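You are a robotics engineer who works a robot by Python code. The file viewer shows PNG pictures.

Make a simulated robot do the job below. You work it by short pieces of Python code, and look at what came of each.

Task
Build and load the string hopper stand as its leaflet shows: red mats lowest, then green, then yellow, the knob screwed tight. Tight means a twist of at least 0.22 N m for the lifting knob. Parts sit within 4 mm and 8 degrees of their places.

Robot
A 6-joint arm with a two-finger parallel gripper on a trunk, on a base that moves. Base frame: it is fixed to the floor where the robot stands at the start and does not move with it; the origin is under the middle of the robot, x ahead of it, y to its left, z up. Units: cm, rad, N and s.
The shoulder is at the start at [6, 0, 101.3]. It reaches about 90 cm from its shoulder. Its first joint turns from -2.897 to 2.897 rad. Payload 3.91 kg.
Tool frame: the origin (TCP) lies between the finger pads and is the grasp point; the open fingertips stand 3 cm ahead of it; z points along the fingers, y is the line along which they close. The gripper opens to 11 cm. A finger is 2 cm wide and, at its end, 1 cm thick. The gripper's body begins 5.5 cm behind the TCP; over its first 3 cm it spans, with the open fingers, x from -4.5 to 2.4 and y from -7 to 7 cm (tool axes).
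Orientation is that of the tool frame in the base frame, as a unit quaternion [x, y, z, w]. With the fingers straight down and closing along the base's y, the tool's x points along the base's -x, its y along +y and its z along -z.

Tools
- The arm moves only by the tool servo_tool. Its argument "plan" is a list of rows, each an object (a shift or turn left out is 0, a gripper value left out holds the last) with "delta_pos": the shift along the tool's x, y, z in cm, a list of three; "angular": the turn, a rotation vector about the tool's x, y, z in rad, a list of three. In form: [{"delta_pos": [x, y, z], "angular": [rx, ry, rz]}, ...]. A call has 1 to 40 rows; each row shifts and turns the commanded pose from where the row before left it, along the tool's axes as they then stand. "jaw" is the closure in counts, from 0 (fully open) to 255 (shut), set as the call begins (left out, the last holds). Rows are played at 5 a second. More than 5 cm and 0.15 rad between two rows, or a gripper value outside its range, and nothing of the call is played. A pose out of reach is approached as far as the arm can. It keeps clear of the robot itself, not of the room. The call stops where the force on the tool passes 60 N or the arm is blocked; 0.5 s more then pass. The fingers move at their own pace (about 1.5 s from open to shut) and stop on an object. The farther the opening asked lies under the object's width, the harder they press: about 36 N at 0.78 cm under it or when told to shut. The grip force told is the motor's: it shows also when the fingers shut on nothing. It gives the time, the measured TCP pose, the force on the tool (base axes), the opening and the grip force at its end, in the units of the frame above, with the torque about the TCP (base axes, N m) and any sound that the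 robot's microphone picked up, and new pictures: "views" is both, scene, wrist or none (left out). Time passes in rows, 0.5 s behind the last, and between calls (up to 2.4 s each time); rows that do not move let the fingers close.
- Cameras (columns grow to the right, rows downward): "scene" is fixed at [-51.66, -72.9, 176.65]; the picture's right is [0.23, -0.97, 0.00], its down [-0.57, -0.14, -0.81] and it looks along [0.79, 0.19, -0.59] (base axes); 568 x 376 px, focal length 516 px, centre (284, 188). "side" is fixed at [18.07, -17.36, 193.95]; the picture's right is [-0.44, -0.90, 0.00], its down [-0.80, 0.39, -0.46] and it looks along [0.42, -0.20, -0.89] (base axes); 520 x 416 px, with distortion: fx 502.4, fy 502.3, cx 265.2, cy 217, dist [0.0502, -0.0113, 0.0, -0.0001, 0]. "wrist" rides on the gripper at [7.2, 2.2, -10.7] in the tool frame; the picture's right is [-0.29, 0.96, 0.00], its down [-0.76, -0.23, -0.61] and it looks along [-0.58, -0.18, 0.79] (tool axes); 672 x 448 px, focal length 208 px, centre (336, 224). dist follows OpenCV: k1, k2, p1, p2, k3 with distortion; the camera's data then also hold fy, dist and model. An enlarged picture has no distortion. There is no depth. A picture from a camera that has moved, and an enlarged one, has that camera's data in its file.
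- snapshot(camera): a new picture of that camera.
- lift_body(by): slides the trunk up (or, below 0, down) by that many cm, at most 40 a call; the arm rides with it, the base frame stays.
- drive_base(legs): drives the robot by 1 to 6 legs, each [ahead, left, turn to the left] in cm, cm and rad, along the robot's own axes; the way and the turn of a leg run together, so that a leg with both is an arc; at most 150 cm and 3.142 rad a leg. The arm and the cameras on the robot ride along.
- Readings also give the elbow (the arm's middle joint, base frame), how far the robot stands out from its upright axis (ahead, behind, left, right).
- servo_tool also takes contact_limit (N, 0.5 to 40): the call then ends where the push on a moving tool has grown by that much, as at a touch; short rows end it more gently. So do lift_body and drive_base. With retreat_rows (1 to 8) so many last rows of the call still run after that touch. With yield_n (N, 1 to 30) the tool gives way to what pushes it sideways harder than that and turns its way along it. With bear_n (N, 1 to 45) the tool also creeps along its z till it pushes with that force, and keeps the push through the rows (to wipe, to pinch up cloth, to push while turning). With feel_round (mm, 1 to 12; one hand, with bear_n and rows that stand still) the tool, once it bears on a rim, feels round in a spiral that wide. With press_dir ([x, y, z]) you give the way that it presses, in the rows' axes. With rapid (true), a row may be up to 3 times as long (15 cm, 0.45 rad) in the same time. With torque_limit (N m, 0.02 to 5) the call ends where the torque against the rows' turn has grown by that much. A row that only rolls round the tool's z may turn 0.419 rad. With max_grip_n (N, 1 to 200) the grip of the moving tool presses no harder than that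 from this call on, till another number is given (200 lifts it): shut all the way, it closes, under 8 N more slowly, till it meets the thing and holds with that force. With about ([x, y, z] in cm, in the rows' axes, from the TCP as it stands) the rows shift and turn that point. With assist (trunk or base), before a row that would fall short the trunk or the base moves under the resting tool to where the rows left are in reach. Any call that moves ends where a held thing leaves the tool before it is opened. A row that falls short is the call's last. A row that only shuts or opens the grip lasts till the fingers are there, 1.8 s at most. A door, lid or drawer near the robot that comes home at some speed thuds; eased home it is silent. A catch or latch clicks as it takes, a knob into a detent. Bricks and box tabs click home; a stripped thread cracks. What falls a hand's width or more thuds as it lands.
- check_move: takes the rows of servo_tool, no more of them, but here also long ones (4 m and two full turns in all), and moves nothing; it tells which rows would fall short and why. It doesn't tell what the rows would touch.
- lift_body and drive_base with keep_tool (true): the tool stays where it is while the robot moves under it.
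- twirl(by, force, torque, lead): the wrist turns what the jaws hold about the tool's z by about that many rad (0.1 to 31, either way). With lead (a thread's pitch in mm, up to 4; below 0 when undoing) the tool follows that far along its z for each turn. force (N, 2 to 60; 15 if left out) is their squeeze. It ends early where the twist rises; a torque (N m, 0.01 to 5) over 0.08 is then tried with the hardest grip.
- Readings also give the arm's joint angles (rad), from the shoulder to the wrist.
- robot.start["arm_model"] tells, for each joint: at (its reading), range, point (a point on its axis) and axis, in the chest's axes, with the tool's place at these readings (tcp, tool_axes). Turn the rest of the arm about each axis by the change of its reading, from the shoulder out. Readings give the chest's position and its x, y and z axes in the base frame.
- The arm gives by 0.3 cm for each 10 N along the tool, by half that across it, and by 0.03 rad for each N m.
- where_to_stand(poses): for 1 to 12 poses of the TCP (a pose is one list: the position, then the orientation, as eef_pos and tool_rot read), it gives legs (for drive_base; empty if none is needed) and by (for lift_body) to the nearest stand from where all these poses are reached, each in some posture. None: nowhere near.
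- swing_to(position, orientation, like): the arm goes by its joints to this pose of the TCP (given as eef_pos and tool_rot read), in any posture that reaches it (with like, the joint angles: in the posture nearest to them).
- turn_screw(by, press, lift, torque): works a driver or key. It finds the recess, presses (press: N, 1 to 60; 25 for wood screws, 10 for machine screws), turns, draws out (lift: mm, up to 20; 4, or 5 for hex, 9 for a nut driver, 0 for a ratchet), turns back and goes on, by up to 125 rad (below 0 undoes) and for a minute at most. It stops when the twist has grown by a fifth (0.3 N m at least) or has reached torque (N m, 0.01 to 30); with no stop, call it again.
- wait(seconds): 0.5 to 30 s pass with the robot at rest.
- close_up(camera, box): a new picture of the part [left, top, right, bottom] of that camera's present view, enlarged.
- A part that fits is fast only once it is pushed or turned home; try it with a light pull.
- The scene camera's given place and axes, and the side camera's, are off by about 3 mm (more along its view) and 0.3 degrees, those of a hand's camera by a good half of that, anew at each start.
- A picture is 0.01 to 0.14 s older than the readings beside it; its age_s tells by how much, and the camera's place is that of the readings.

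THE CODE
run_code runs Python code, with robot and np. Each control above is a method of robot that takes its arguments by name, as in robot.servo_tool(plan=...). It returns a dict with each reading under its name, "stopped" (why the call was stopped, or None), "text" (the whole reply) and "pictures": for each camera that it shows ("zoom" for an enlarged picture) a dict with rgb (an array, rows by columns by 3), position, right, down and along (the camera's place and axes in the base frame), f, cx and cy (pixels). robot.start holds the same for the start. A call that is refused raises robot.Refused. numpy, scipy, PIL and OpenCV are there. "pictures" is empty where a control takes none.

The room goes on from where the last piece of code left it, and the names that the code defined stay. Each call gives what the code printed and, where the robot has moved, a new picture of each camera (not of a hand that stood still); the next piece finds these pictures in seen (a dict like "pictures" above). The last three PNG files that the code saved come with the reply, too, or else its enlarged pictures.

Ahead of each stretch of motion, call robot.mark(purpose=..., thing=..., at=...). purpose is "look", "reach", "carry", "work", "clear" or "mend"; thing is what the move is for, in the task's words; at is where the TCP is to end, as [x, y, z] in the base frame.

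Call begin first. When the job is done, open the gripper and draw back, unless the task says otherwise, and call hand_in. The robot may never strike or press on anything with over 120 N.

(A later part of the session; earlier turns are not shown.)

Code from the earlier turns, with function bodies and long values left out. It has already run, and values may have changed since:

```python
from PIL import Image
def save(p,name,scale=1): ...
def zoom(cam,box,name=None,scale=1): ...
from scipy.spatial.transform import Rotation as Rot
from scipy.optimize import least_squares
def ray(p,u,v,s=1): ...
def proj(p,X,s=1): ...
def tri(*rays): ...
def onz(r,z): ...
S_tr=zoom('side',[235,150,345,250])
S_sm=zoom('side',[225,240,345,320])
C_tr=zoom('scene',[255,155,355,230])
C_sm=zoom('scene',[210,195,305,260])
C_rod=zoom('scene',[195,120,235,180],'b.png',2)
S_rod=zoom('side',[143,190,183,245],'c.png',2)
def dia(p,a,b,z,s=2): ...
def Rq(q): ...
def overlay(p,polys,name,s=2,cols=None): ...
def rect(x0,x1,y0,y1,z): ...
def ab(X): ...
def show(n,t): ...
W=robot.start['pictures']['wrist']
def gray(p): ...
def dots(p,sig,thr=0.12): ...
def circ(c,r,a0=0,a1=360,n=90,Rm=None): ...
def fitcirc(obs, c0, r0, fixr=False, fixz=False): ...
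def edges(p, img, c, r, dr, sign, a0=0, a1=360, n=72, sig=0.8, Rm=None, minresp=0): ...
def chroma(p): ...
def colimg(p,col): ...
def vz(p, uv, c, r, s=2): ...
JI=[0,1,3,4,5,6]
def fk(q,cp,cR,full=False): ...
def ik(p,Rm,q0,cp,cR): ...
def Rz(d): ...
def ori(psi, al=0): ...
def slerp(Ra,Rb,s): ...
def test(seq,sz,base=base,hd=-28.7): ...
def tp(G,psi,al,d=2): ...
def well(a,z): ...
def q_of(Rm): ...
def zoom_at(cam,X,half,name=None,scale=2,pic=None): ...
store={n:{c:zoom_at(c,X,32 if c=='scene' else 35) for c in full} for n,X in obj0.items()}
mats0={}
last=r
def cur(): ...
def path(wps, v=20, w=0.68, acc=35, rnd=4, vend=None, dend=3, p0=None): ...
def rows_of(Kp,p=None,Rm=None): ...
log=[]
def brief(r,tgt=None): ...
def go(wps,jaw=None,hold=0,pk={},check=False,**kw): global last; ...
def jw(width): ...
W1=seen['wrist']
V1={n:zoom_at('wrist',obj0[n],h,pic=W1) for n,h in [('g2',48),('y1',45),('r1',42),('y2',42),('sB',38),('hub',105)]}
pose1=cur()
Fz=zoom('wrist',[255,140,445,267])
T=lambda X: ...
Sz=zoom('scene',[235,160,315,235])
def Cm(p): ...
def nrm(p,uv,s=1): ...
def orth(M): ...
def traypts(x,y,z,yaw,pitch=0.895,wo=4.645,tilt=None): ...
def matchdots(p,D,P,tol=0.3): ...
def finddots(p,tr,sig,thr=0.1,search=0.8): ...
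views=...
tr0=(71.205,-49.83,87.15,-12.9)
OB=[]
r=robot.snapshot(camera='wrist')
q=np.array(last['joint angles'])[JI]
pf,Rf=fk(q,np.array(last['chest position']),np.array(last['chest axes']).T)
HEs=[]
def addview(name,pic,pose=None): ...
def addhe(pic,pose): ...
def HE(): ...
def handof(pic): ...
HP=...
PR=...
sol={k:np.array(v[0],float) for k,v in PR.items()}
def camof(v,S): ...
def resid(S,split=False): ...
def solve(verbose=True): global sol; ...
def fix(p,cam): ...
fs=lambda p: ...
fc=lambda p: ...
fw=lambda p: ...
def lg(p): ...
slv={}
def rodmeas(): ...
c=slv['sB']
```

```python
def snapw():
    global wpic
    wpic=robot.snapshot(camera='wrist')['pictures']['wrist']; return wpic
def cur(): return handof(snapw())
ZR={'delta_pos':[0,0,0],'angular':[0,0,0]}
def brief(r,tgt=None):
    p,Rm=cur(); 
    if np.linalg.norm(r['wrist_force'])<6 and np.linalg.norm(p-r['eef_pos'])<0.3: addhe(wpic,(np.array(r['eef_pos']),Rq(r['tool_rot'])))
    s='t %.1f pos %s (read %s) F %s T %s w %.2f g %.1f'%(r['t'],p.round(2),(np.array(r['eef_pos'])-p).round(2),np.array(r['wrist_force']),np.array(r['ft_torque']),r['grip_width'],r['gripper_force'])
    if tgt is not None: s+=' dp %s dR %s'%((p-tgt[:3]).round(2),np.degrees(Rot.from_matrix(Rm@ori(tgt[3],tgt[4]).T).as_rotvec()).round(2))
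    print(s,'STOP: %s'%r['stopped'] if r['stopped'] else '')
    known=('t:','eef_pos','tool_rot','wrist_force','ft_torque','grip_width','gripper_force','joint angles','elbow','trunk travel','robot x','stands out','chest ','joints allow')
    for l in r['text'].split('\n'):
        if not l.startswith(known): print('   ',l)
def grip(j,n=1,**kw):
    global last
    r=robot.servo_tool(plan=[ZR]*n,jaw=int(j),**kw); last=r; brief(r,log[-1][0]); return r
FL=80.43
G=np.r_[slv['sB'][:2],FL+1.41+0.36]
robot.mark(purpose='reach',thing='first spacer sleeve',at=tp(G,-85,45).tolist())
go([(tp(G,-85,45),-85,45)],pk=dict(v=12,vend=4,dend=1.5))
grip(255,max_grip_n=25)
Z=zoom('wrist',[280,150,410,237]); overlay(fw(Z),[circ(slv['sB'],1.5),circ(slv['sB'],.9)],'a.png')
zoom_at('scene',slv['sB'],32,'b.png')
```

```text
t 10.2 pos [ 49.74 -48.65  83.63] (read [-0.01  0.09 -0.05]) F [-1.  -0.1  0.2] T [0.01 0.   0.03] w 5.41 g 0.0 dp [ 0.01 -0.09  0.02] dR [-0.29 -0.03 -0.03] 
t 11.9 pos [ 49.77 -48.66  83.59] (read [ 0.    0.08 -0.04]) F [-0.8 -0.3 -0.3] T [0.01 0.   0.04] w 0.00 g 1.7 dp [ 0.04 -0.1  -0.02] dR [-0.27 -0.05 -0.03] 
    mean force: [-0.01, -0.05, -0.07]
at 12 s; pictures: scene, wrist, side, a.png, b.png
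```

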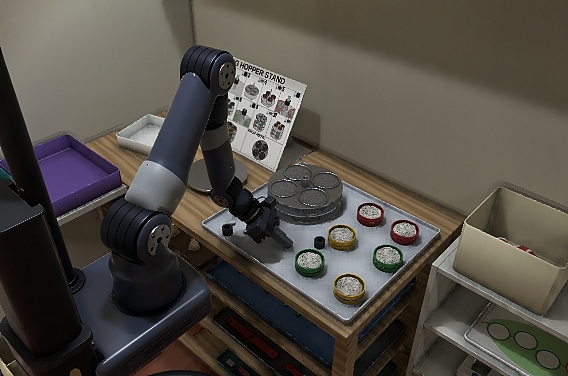

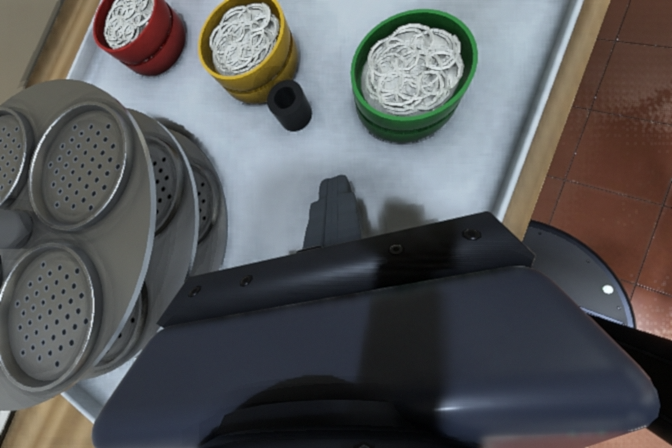

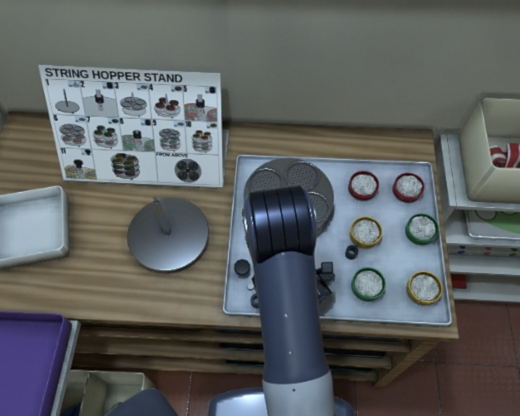

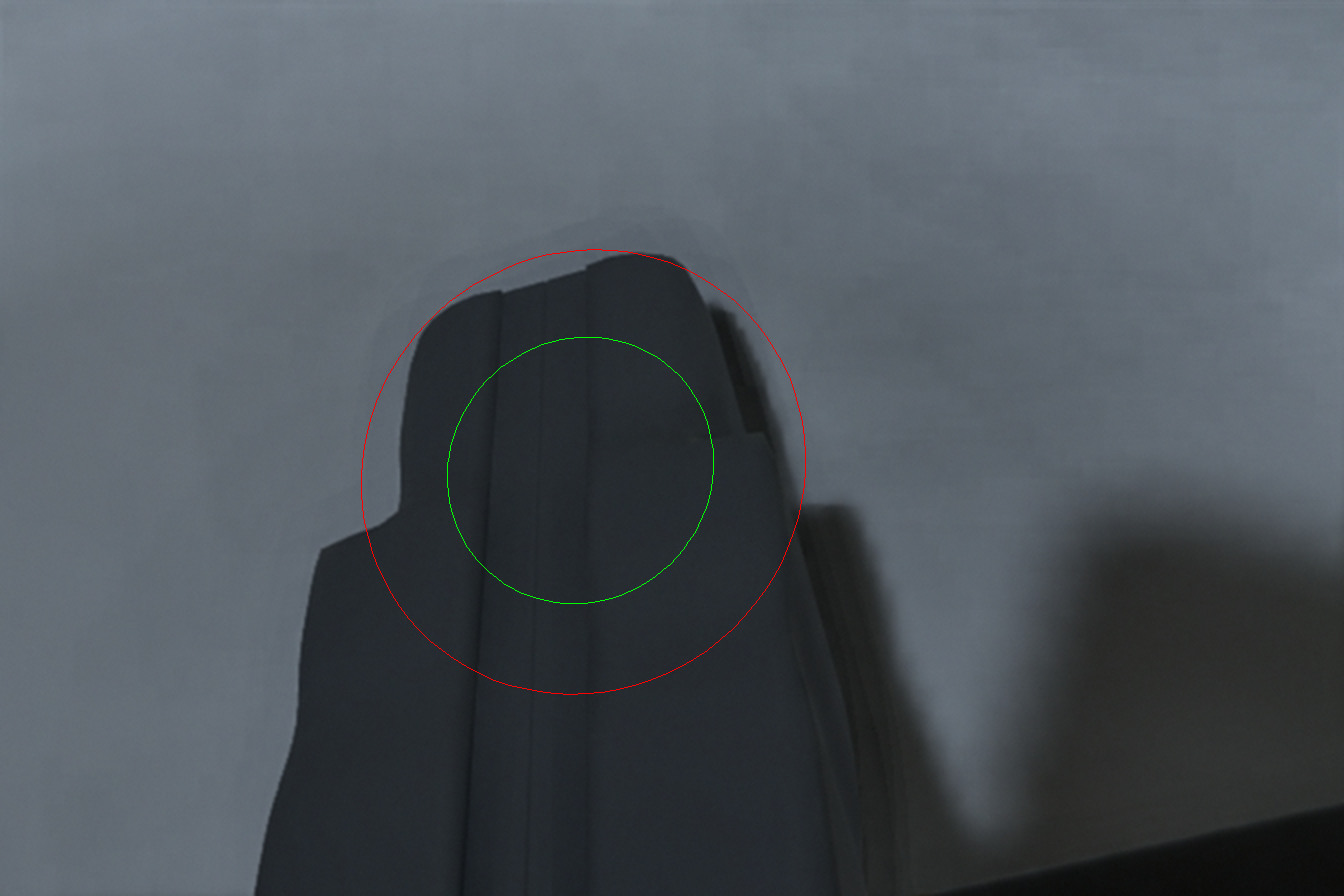

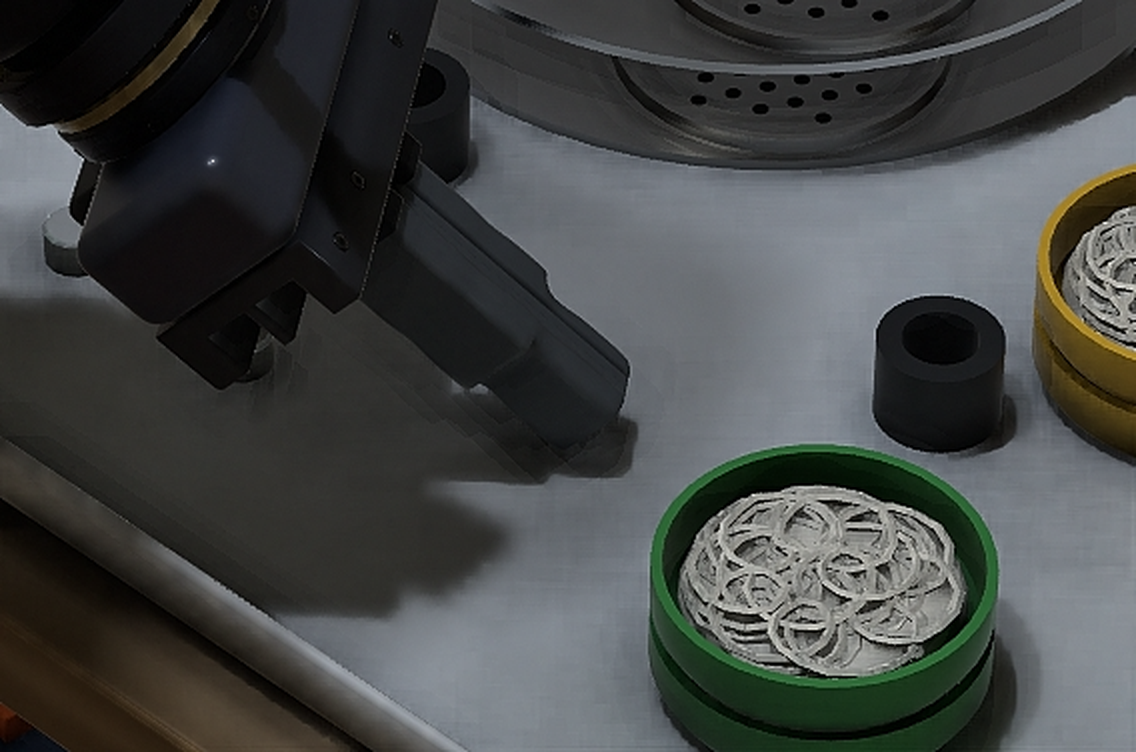

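```python
import os,glob
fl=sorted(glob.glob('*_wrist.png')); print(fl[-10:])
Za=zoom_at('scene',[53,-58.5,82.6],32); Zb=zoom_at('side',[53,-58.5,82.6],35); Zc=zoom('wrist',[190,0,400,140])
save(Za,'b.png',2); save(Zc,'c.png',2)
ims=[Image.open(f).crop((250,130,430,270)).resize((540,420),Image.LANCZOS) for f in fl[-6:]]
M=Image.new('RGB',(1620,840))
for i,im in enumerate(ims): M.paste(im,((i%3)*540,(i//3)*420))
M.save('a.png')
```

```text
[]
at 12 s; pictures: b.png, c.png, a.png
```

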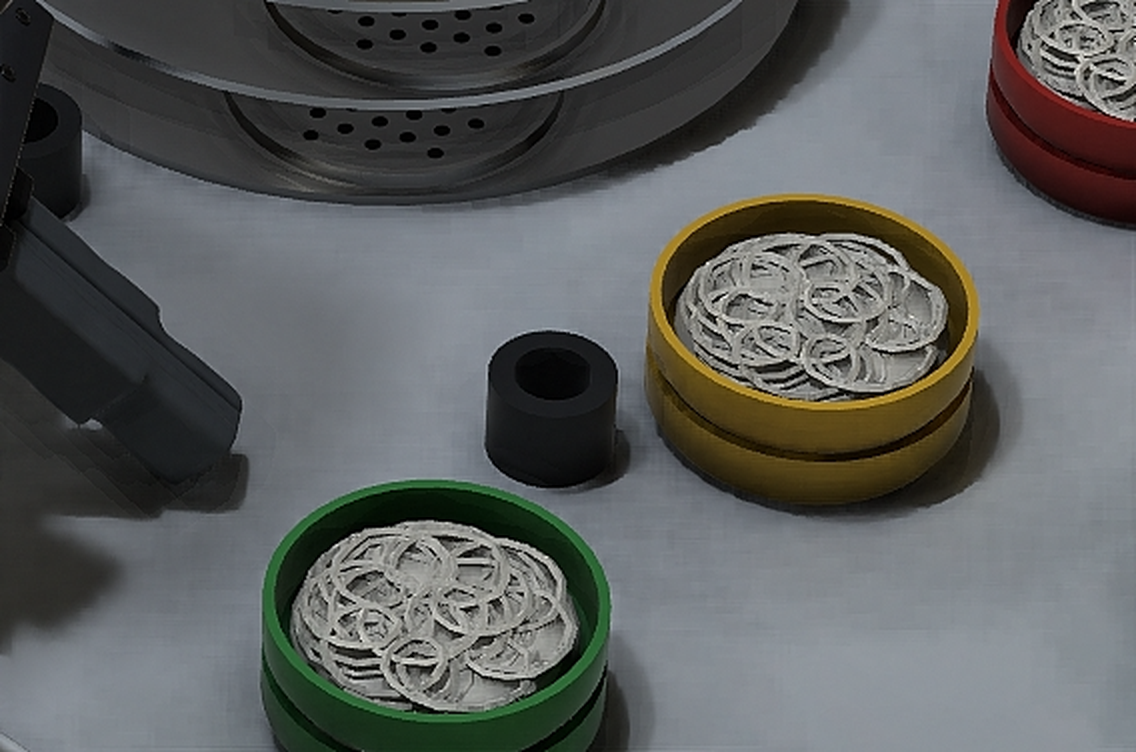

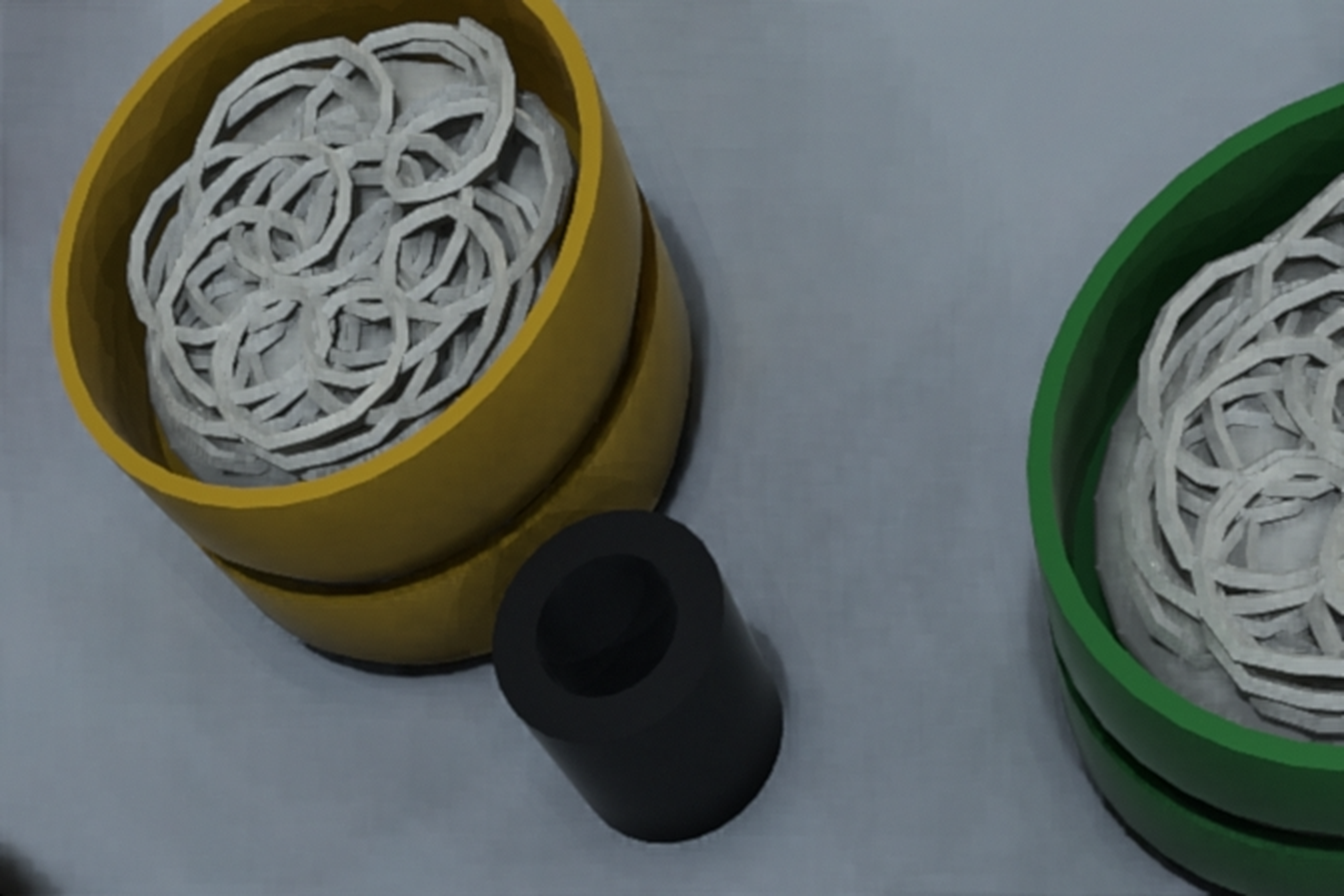

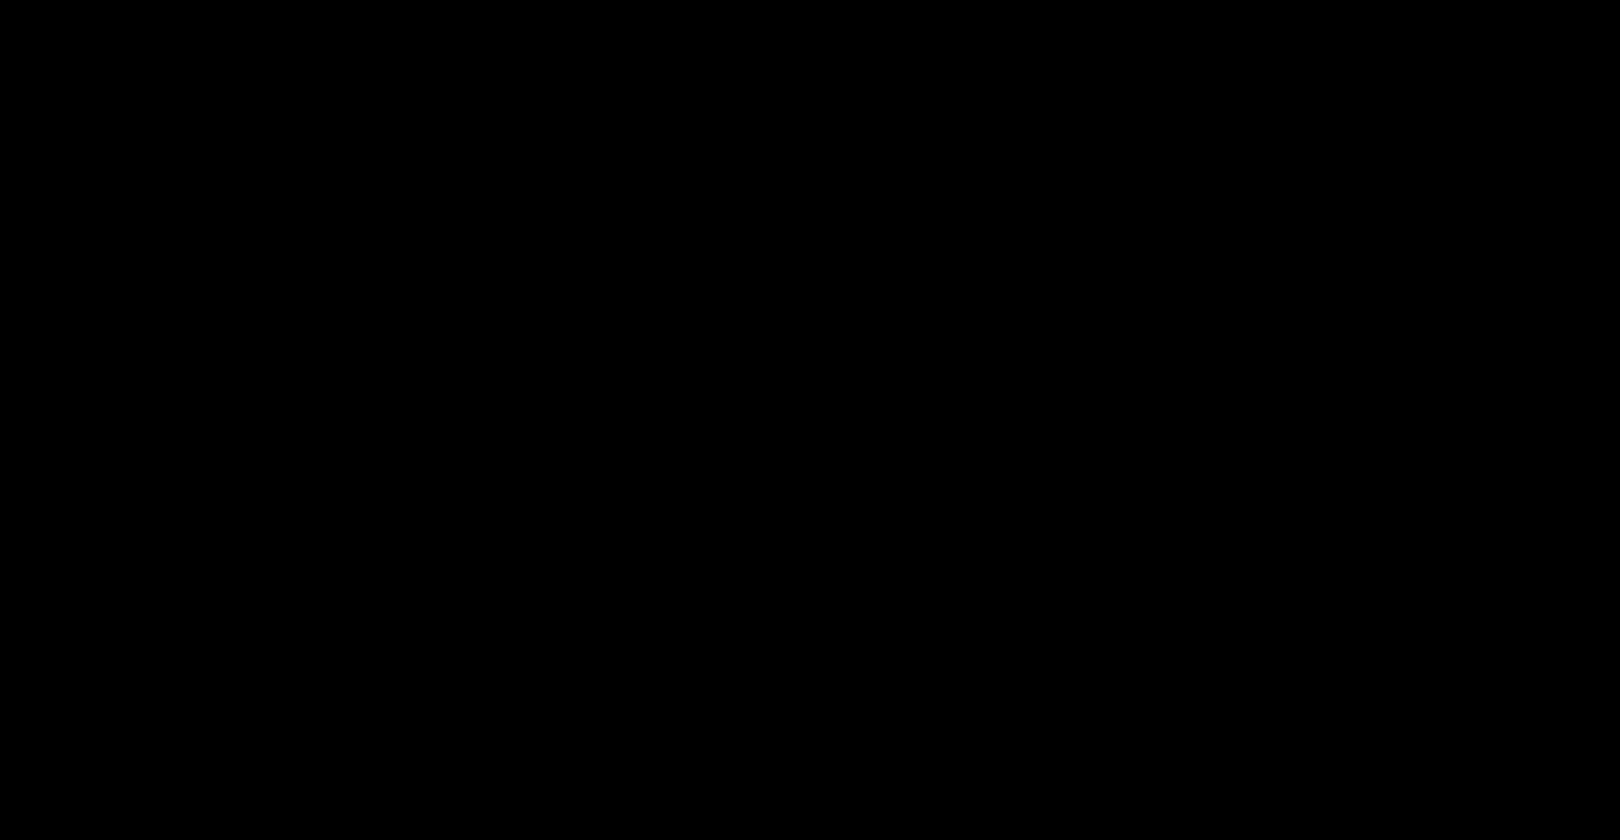

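```python
c=tri(ray(fc(Za),552,372,2),ray(fw(Zc),608,624,2))[0]
for it in range(2):
    ob=[(p,edges(p,lg(p),c,1.5,0.15,0)) for p in (fc(Za),fs(Zb),fw(Zc))]; x,e=fitcirc(ob,c,1.5); c=x[:3]
print(x,e); slv['sB']=c
def matfit(pics,c,col,drs=(0.3,0.15),fixz=False,a0=0,a1=360):
    c=np.array(c,float)
    for dr in drs:
        ob=[(p,edges(p,colimg(p,col),c,3.8,dr,-1,minresp=0.25,a0=a0,a1=a1)) for p in pics]; ob=[o for o in ob if len(o[1])]
        x,e=fitcirc(ob,c,3.8,fixr=True,fixz=fixz); c=np.r_[x[:2],c[2] if fixz else x[2]]
    return c,round(float(e),3),[len(o[1]) for o in ob]
print('y1',matfit([fc(Za),fs(Zb),fw(Zc)],sol['y1'],'y'),sol['y1'])
print('g2',matfit([fc(Za),fw(zoom_at('wrist',sol['g2'],70))],sol['g2'],'g'),sol['g2'])
print('to y1',np.linalg.norm((sol['y1']-c)[:2]),np.degrees(np.arctan2(*(sol['y1']-c)[1::-1])))
hist=[]
def snapw():
    global wpic
    wpic=robot.snapshot(camera='wrist')['pictures']['wrist']; hist.append(wpic); return wpic
def hv(psi): return np.array([np.cos(np.radians(psi)),np.sin(np.radians(psi)),0])
ps=-68
G=np.r_[c[:2],FL+1.41+0.25]+0.35*hv(ps)
robot.mark(purpose='mend',thing='first spacer sleeve, which slid away',at=tp(G,ps,45).tolist())
go([(tp(G-4.5*hv(ps)+[0,0,2.5],ps-3,45),ps-3,45),(tp(G,ps,45),ps,45)],jaw=jw(4.6),pk=dict(v=7,vend=3,dend=2))
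Z=zoom('wrist',[280,150,410,237]); overlay(fw(Z),[circ(slv['sB'],1.5),circ(slv['sB'],.9)],'a.png')
zoom_at('scene',slv['sB'],32,'b.png')
```

```text
[ 52.798 -58.222  82.635   1.492] 0.0181129549399629
y1 (array([ 55.652, -63.794,  83.646]), 0.016, [72, 72, 55]) [ 55.666 -63.794  83.614]
g2 (array([ 43.883, -57.246,  83.623]), 0.027, [72, 72]) [ 43.85  -57.207  83.626]
to y1 6.266919525263936 -62.76297377577048
t 14.8 pos [ 52.31 -57.31  83.43] (read [ 0.01 -0.01  0.11]) F [-0.6  0.   1. ] T [0.   0.04 0.01] w 4.64 g 0.1 dp [-0.09 -0.07 -0.08] dR [0.1  0.24 0.17]
at 15 s; pictures: scene, wrist, side, a.png, b.png
```

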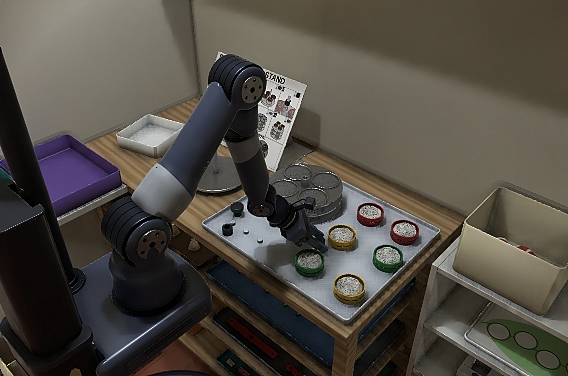

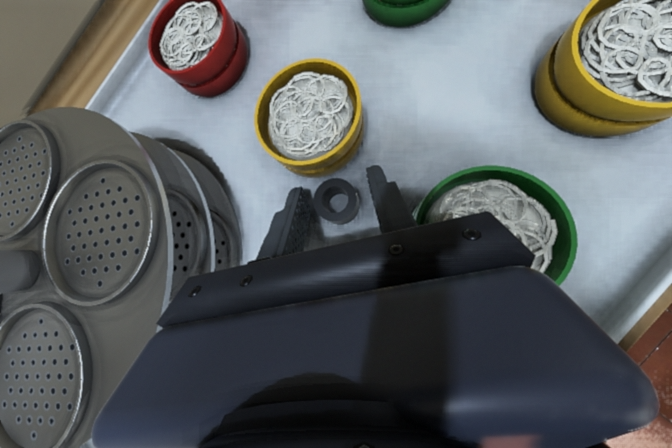

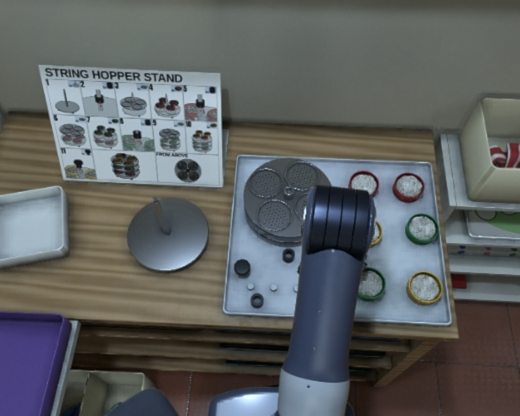

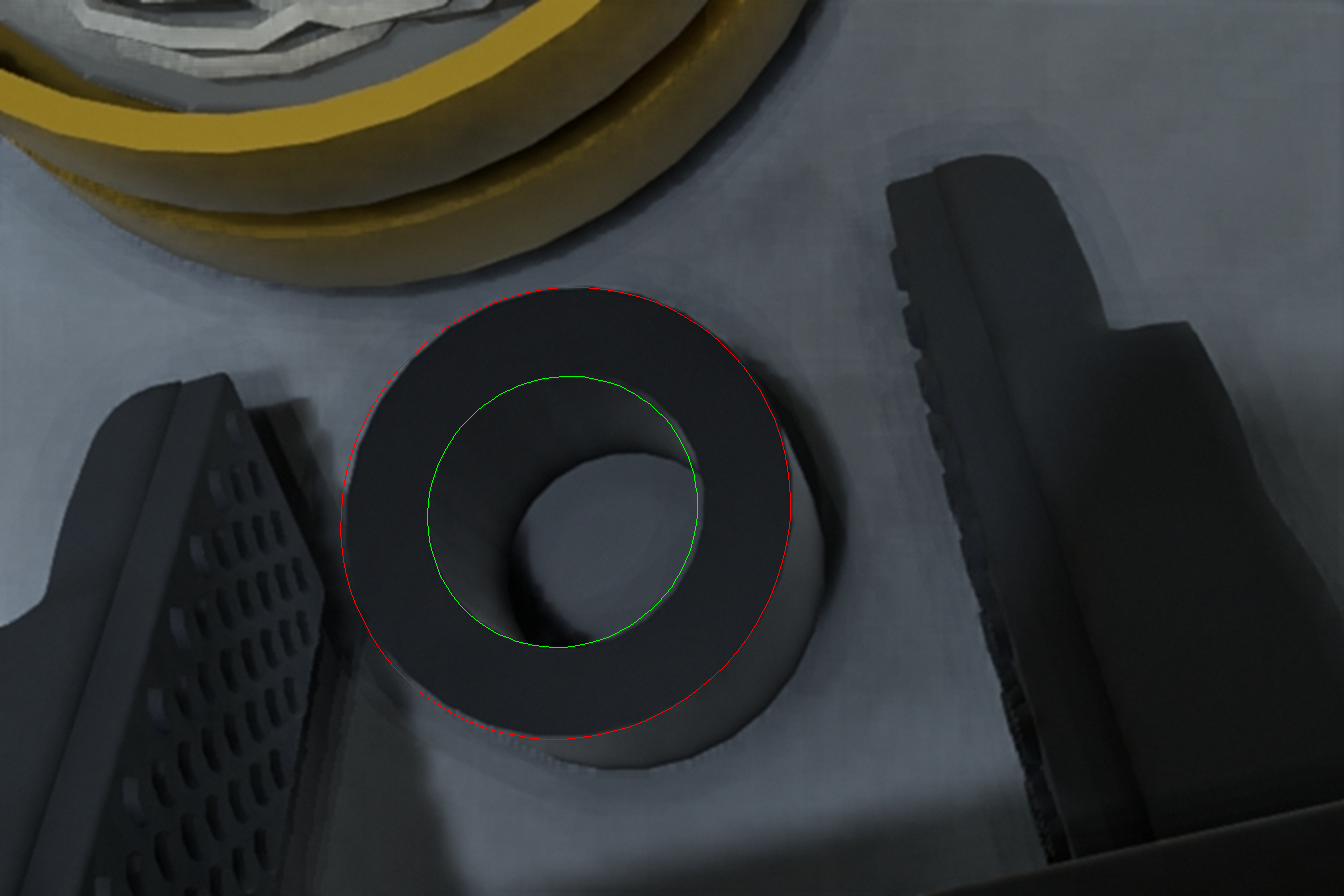

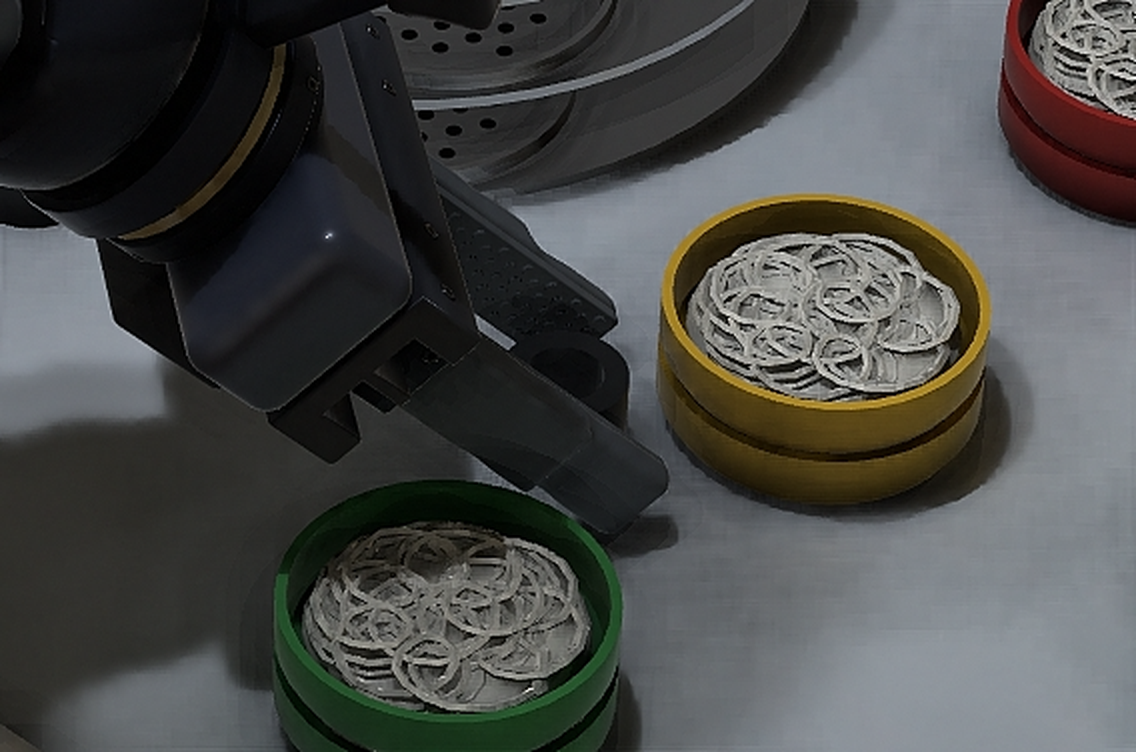

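```python
grip(jw(2.7),max_grip_n=7.5)
Z=zoom('wrist',[280,150,410,237]); overlay(fw(Z),[circ(slv['sB'],1.5),circ(slv['sB'],.9)],'a.png')
zoom_at('scene',slv['sB'],32,'b.png')
```

```text
t 16.2 pos [ 52.23 -57.27  83.53] (read [0.18 0.18 0.01]) F [-0.1 -0.5  0.4] T [0.01 0.03 0.02] w 2.94 g 4.9 dp [-0.17 -0.03  0.02] dR [-0.15  0.3   0.1 ] 
    mean force: [0.03, 0.05, 0.3]
at 16 s; pictures: scene, wrist, side, a.png, b.png
```

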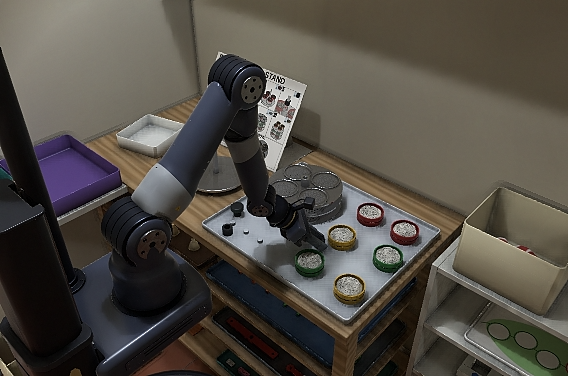

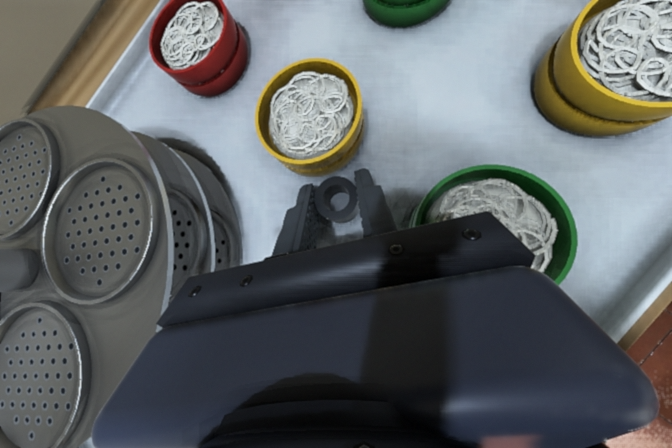

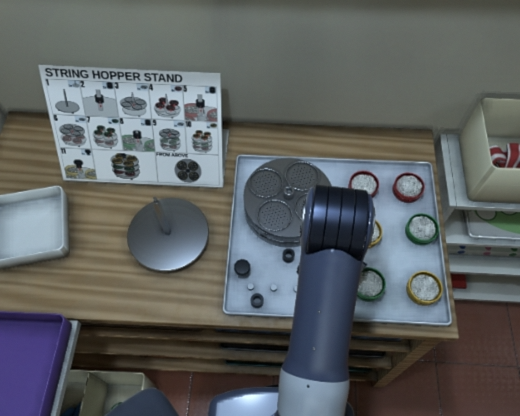

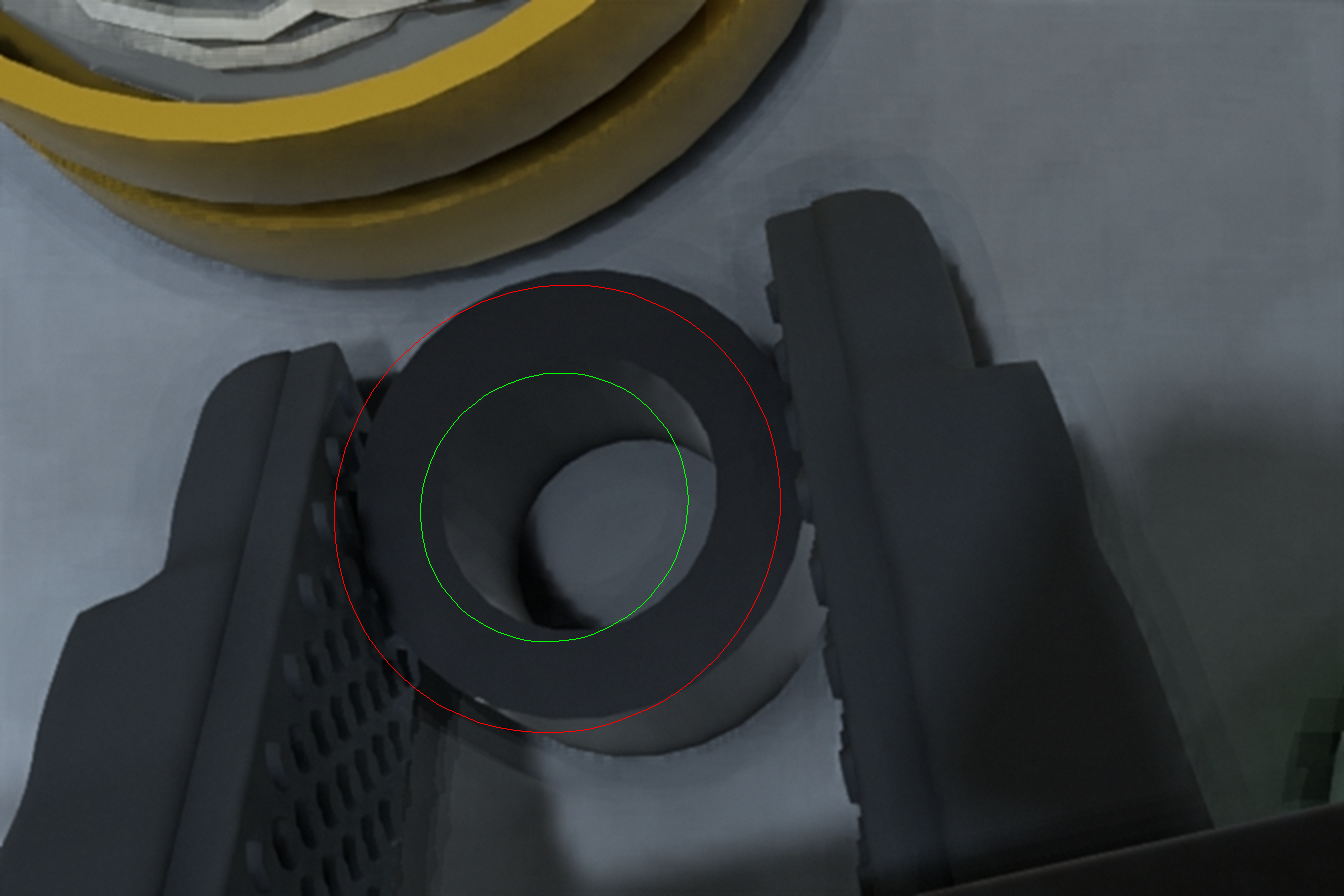

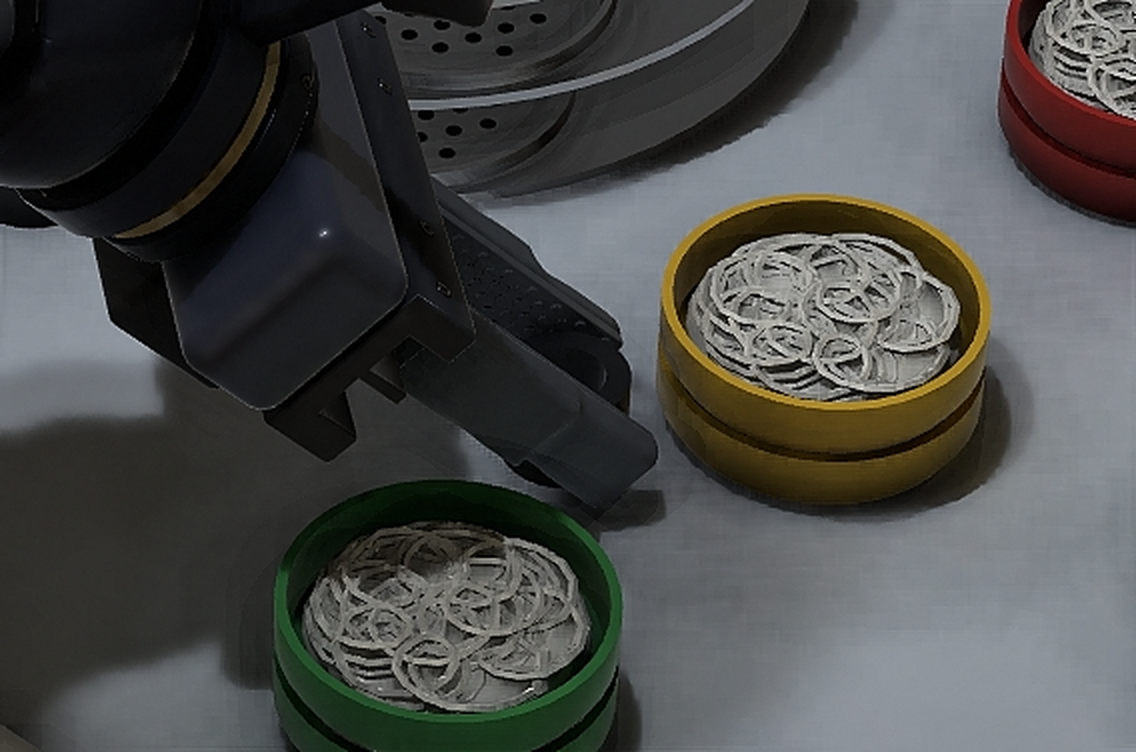

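```python
for p in hist[-4:]: print(np.array(p['position']),matfit([fw(p)],sol['y1'],'y',fixz=True))
def tiltR(t): return Rot.from_rotvec([t[0],t[1],0]).as_matrix()
def fitpose(pics,feats,x0,drs=(0.15,0.08,0.05),prior=(1,1,1,.1,.1),img=lg):
    # feats: (dz, radius, sign, a0, a1) circles on one axis; x = centre xyz, tilt xy
    x=np.array(x0,float)
    for dr in drs:
        ob=[]
        for p in pics:
            I=img(p)
            for dz,r_,sg,a0,a1 in feats:
                Rm=tiltR(x[3:]); uv=edges(p,I,x[:3]+Rm[:,2]*dz,r_,dr,sg,a0,a1,max(8,int(abs(a1-a0)/5)),Rm=Rm,sig=1.0)
                if len(uv): ob.append((np.array(p['position']),nrm(p,uv)@Cm(p).T,dz,r_))
        def f(y):
            n=tiltR(y[3:])[:,2]; out=[]
            for o,d,dz,r_ in ob:
                c=y[:3]+n*dz; X=o+d*(((c-o)@n)/(d@n))[:,None]; out.append(np.linalg.norm(X-c,axis=1)-r_)
            return np.concatenate(out+[0.03*(y-x0)/np.array(prior)])
        s=least_squares(f,x,loss='cauchy',f_scale=0.015); x=s.x
    return x,round(float(np.median(np.abs(s.fun))),4)
def slvfeats(ps): return [(0,1.492,1,ps-50,ps+50),(0,0.9,0,ps-180,ps+180),(-2.2,0.9,-1,ps-10,ps+100),(-2.2,1.492,1,ps-170,ps-110)]
def drawcyl(p,x,feats,name,s=2):
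    Rm=tiltR(x[3:]); overlay(p,[circ(x[:3]+Rm[:,2]*dz,r_,a0,a1,Rm=Rm) for dz,r_,sg,a0,a1 in feats],name,s)
x0=np.r_[slv['sB']+[-0.12,-0.15,0],0,0]
x,e=fitpose([fw(Z)],slvfeats(-68),x0); print(x,e); drawcyl(fw(Z),x,slvfeats(-68),'a.png')
p,Rm=handof(Z); held=(Rm.T@(x[:3]-p),Rm.T@tiltR(x[3:])[:,2]); print(held)
```

```text
[ 47.37 -46.36  96.28] (array([ 55.722, -63.82 ,  83.614]), 0.025, [54])
[ 47.37 -46.36  96.28] (array([ 55.723, -63.82 ,  83.614]), 0.024, [54])
[ 49.42 -55.91  96.15] (array([ 55.666, -63.813,  83.614]), 0.011, [72])
[ 49.36 -55.8   96.23] (array([ 55.598, -63.908,  83.614]), 0.024, [72])
[ 52.603 -58.294  82.821  -0.011  -0.007] 0.0075
(array([0.28 , 0.065, 1.281]), array([ 0.698,  0.009, -0.716]))
at 16 s; pictures: a.png
```

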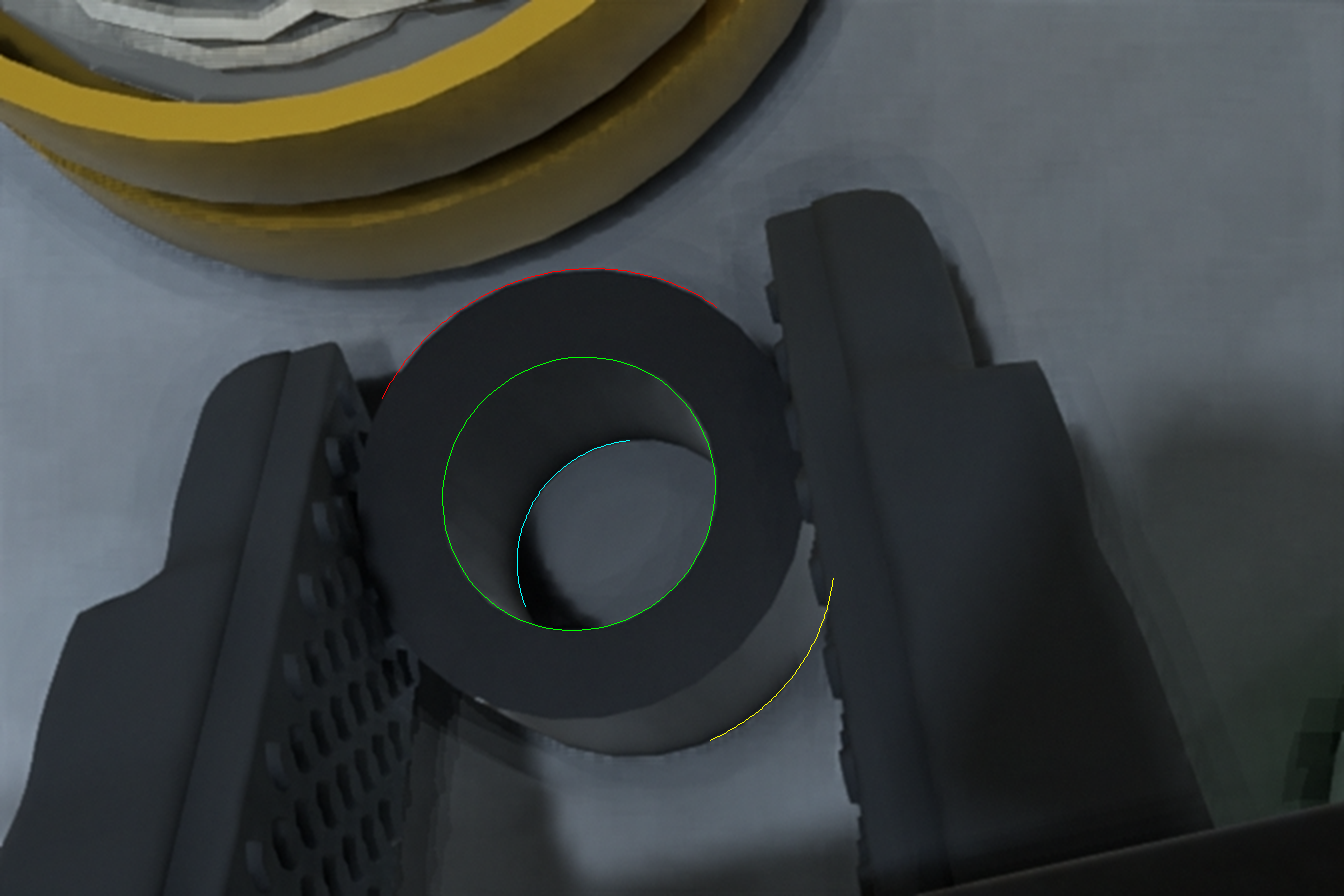

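```python
def cur():
    p,Rm=handof(snapw()); pr,Rr=np.array(last['eef_pos'],float),Rq(last['tool_rot'])
    return 0.5*(p+pr),slerp(Rm,Rr,0.4)
def brief(r,tgt=None):
    p,Rm=cur(); ph=handof(wpic)[0]
    if np.linalg.norm(ph-r['eef_pos'])<0.4: addhe(wpic,(np.array(r['eef_pos']),Rq(r['tool_rot'])))
    s='t %.1f pos %s (read-pic %s) F %s T %s w %.2f g %.1f'%(r['t'],p.round(2),(np.array(r['eef_pos'])-ph).round(2),np.array(r['wrist_force']),np.array(r['ft_torque']),r['grip_width'],r['gripper_force'])
    if tgt is not None: s+=' dp %s dR %s'%((p-tgt[:3]).round(2),np.degrees(Rot.from_matrix(Rm@ori(tgt[3],tgt[4]).T).as_rotvec()).round(2))
    print(s,'STOP: %s'%r['stopped'] if r['stopped'] else '')
    known=('t:','eef_pos','tool_rot','wrist_force','ft_torque','grip_width','gripper_force','joint angles','elbow','trunk travel','robot x','stands out','chest ','joints allow')
    for l in r['text'].split('\n'):
        if not l.startswith(known): print('   ',l)
ROD=np.array([77.15,-20.0,0]); ZB=82.43; ZT=99.4
def tcp_for(X,off,ps,al): return np.asarray(X,float)-ori(ps,al)@off
p,_=cur(); P1=tcp_for(ROD+[0,0,ZT+1.0+2.2],held[0],-45,45)
wps=[(p+[-0.5,1,11],-68,45),(P1+[-4,-7,1.2],-50,45),(P1,-45,45)]
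robot.mark(purpose='carry',thing='first spacer sleeve',at=P1.tolist())
go(wps,pk=dict(v=18,rnd=6,vend=5,dend=2))
Z=zoom('wrist',[280,150,410,237],'a.png'); Zs=zoom_at('side',ROD+[0,0,98],35,'b.png'); Zc=zoom_at('scene',ROD+[0,0,98],32,'c.png')
```

```text
t 20.4 pos [ 76.37 -19.14 103.5 ] (read-pic [0.06 0.11 0.07]) F [ 0.   0.3 -0.7] T [-0.03  0.03 -0.02] w 2.94 g 4.5 dp [-0.05  0.03  0.19] dR [ 0.02 -0.22 -0.1 ]
at 20 s; pictures: scene, wrist, side, a.png, b.png, c.png
```

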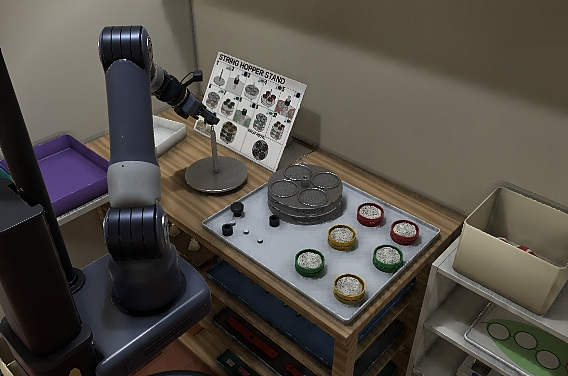

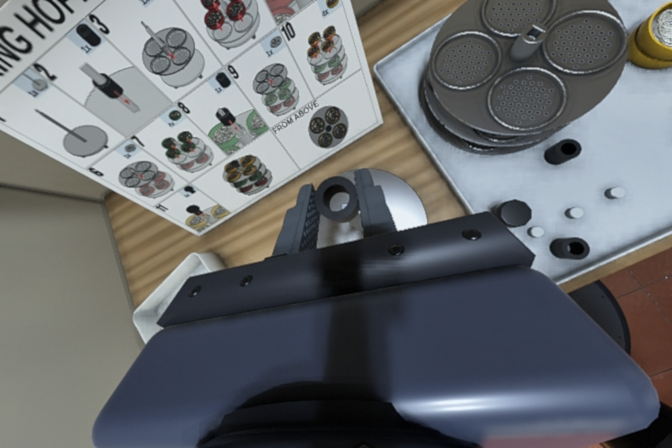

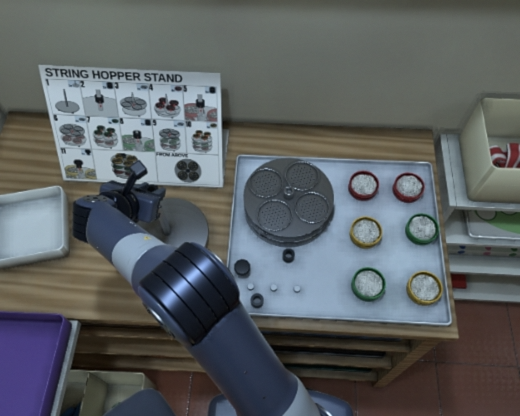

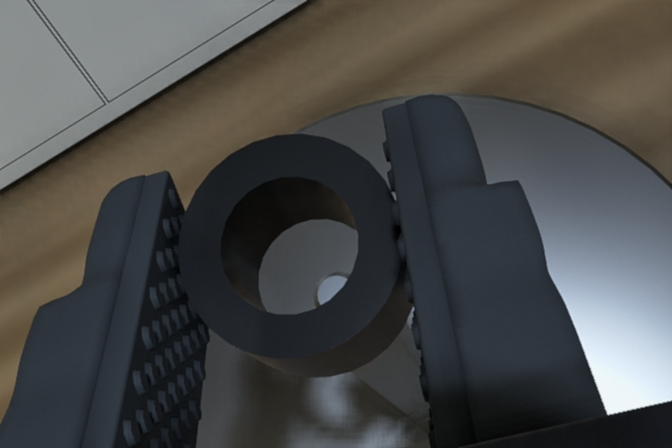

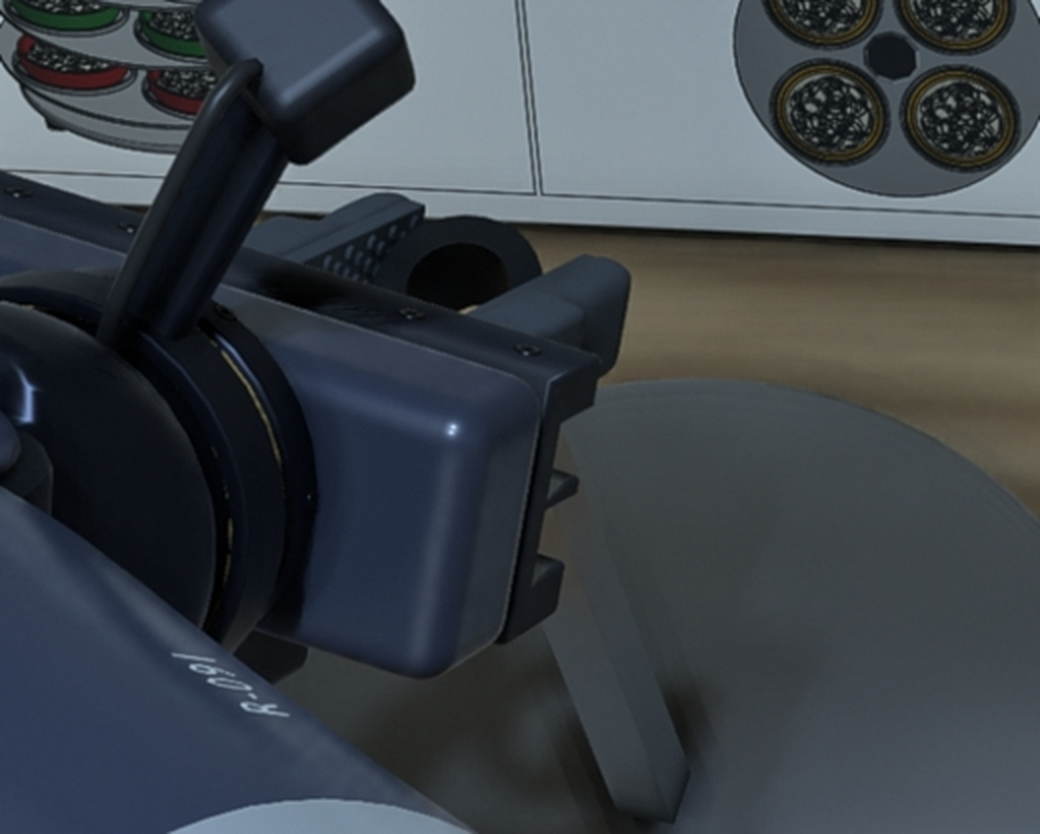

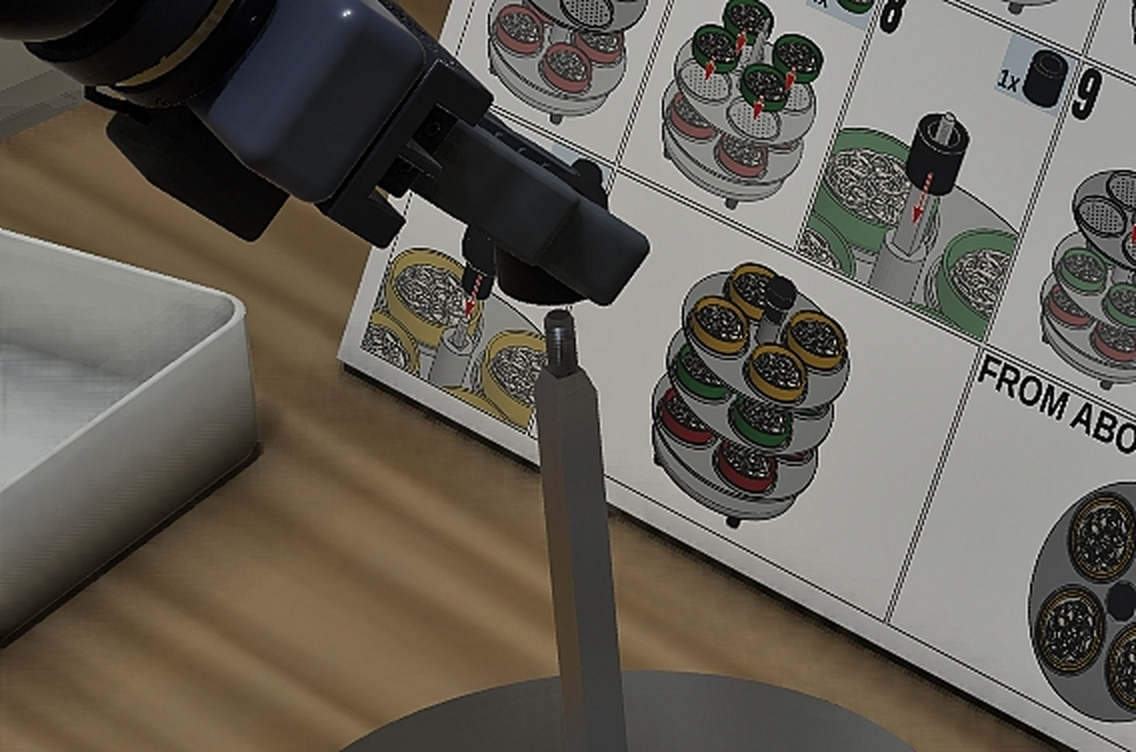

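```python
p,Rm=handof(Z); x0=np.r_[p+Rm@held[0],0,0]
x,e=fitpose([fw(Z)],slvfeats(-45),x0); print(x,e); xs=x
print('held now',Rm.T@(x[:3]-p),Rm.T@tiltR(x[3:])[:,2])
Rt=tiltR(x[3:]); bot=x[:3]-2.2*Rt[:,2]; print('bottom',bot)
Z2=zoom('wrist',[325,185,370,215])
overlay(fw(Z2),[circ(ROD+[0,0,ZT],.3),circ(ROD+[0,0,ZT-.1],.4),circ(x[:3],.9,Rm=Rt),circ(bot,.9,Rm=Rt)],'a.png')
overlay(fc(Zc),[circ(ROD+[0,0,ZT],.3),circ(x[:3],1.5,Rm=Rt),circ(bot,1.5,Rm=Rt)],'b.png')
overlay(fs(Zs),[circ(x[:3],1.5,Rm=Rt),circ(x[:3],.9,Rm=Rt)],'c.png')
# add this view to the joint fit
W2=wpic; addview('w2',W2); PR['n_w2']=(np.zeros(6),[.06]*3+[.001]*3); PR['n_w1']=(np.zeros(6),[.06]*3+[.001]*3)
Zt=zoom_at('wrist',sol['tray1'][:3],75,pic=W2); i,uv,b=finddots(fw(Zt),sol['tray1'],1.6,0.08,0.4); print(len(i),b); OB.append(('w2','dots','tray1',i,nrm(Zt,uv)))
for n in ('sA','sC'):
    Zq=zoom_at('wrist',slv[n],38,pic=W2); q=fw(Zq); uv=edges(q,lg(q),slv[n],1.492,0.25,0); xx,e=fitcirc([(q,uv)],slv[n],1.492,True,True); print(n,xx[:2]-slv[n][:2],e)
```

```text
[ 77.08  -20.029 102.767  -0.003  -0.02 ] 0.0049
held now [0.291 0.079 1.287] [ 0.697  0.009 -0.717]
bottom [ 77.124 -20.036 100.568]
160 (np.float64(138.4659451148848), np.float64(-0.15000000000000008), np.float64(-0.10000000000000009))
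sA [-0.169 -0.13 ] 0.005334608827753939
sC [-0.185 -0.126] 0.004212878258333941
at 20 s; pictures: a.png, b.png, c.png
```

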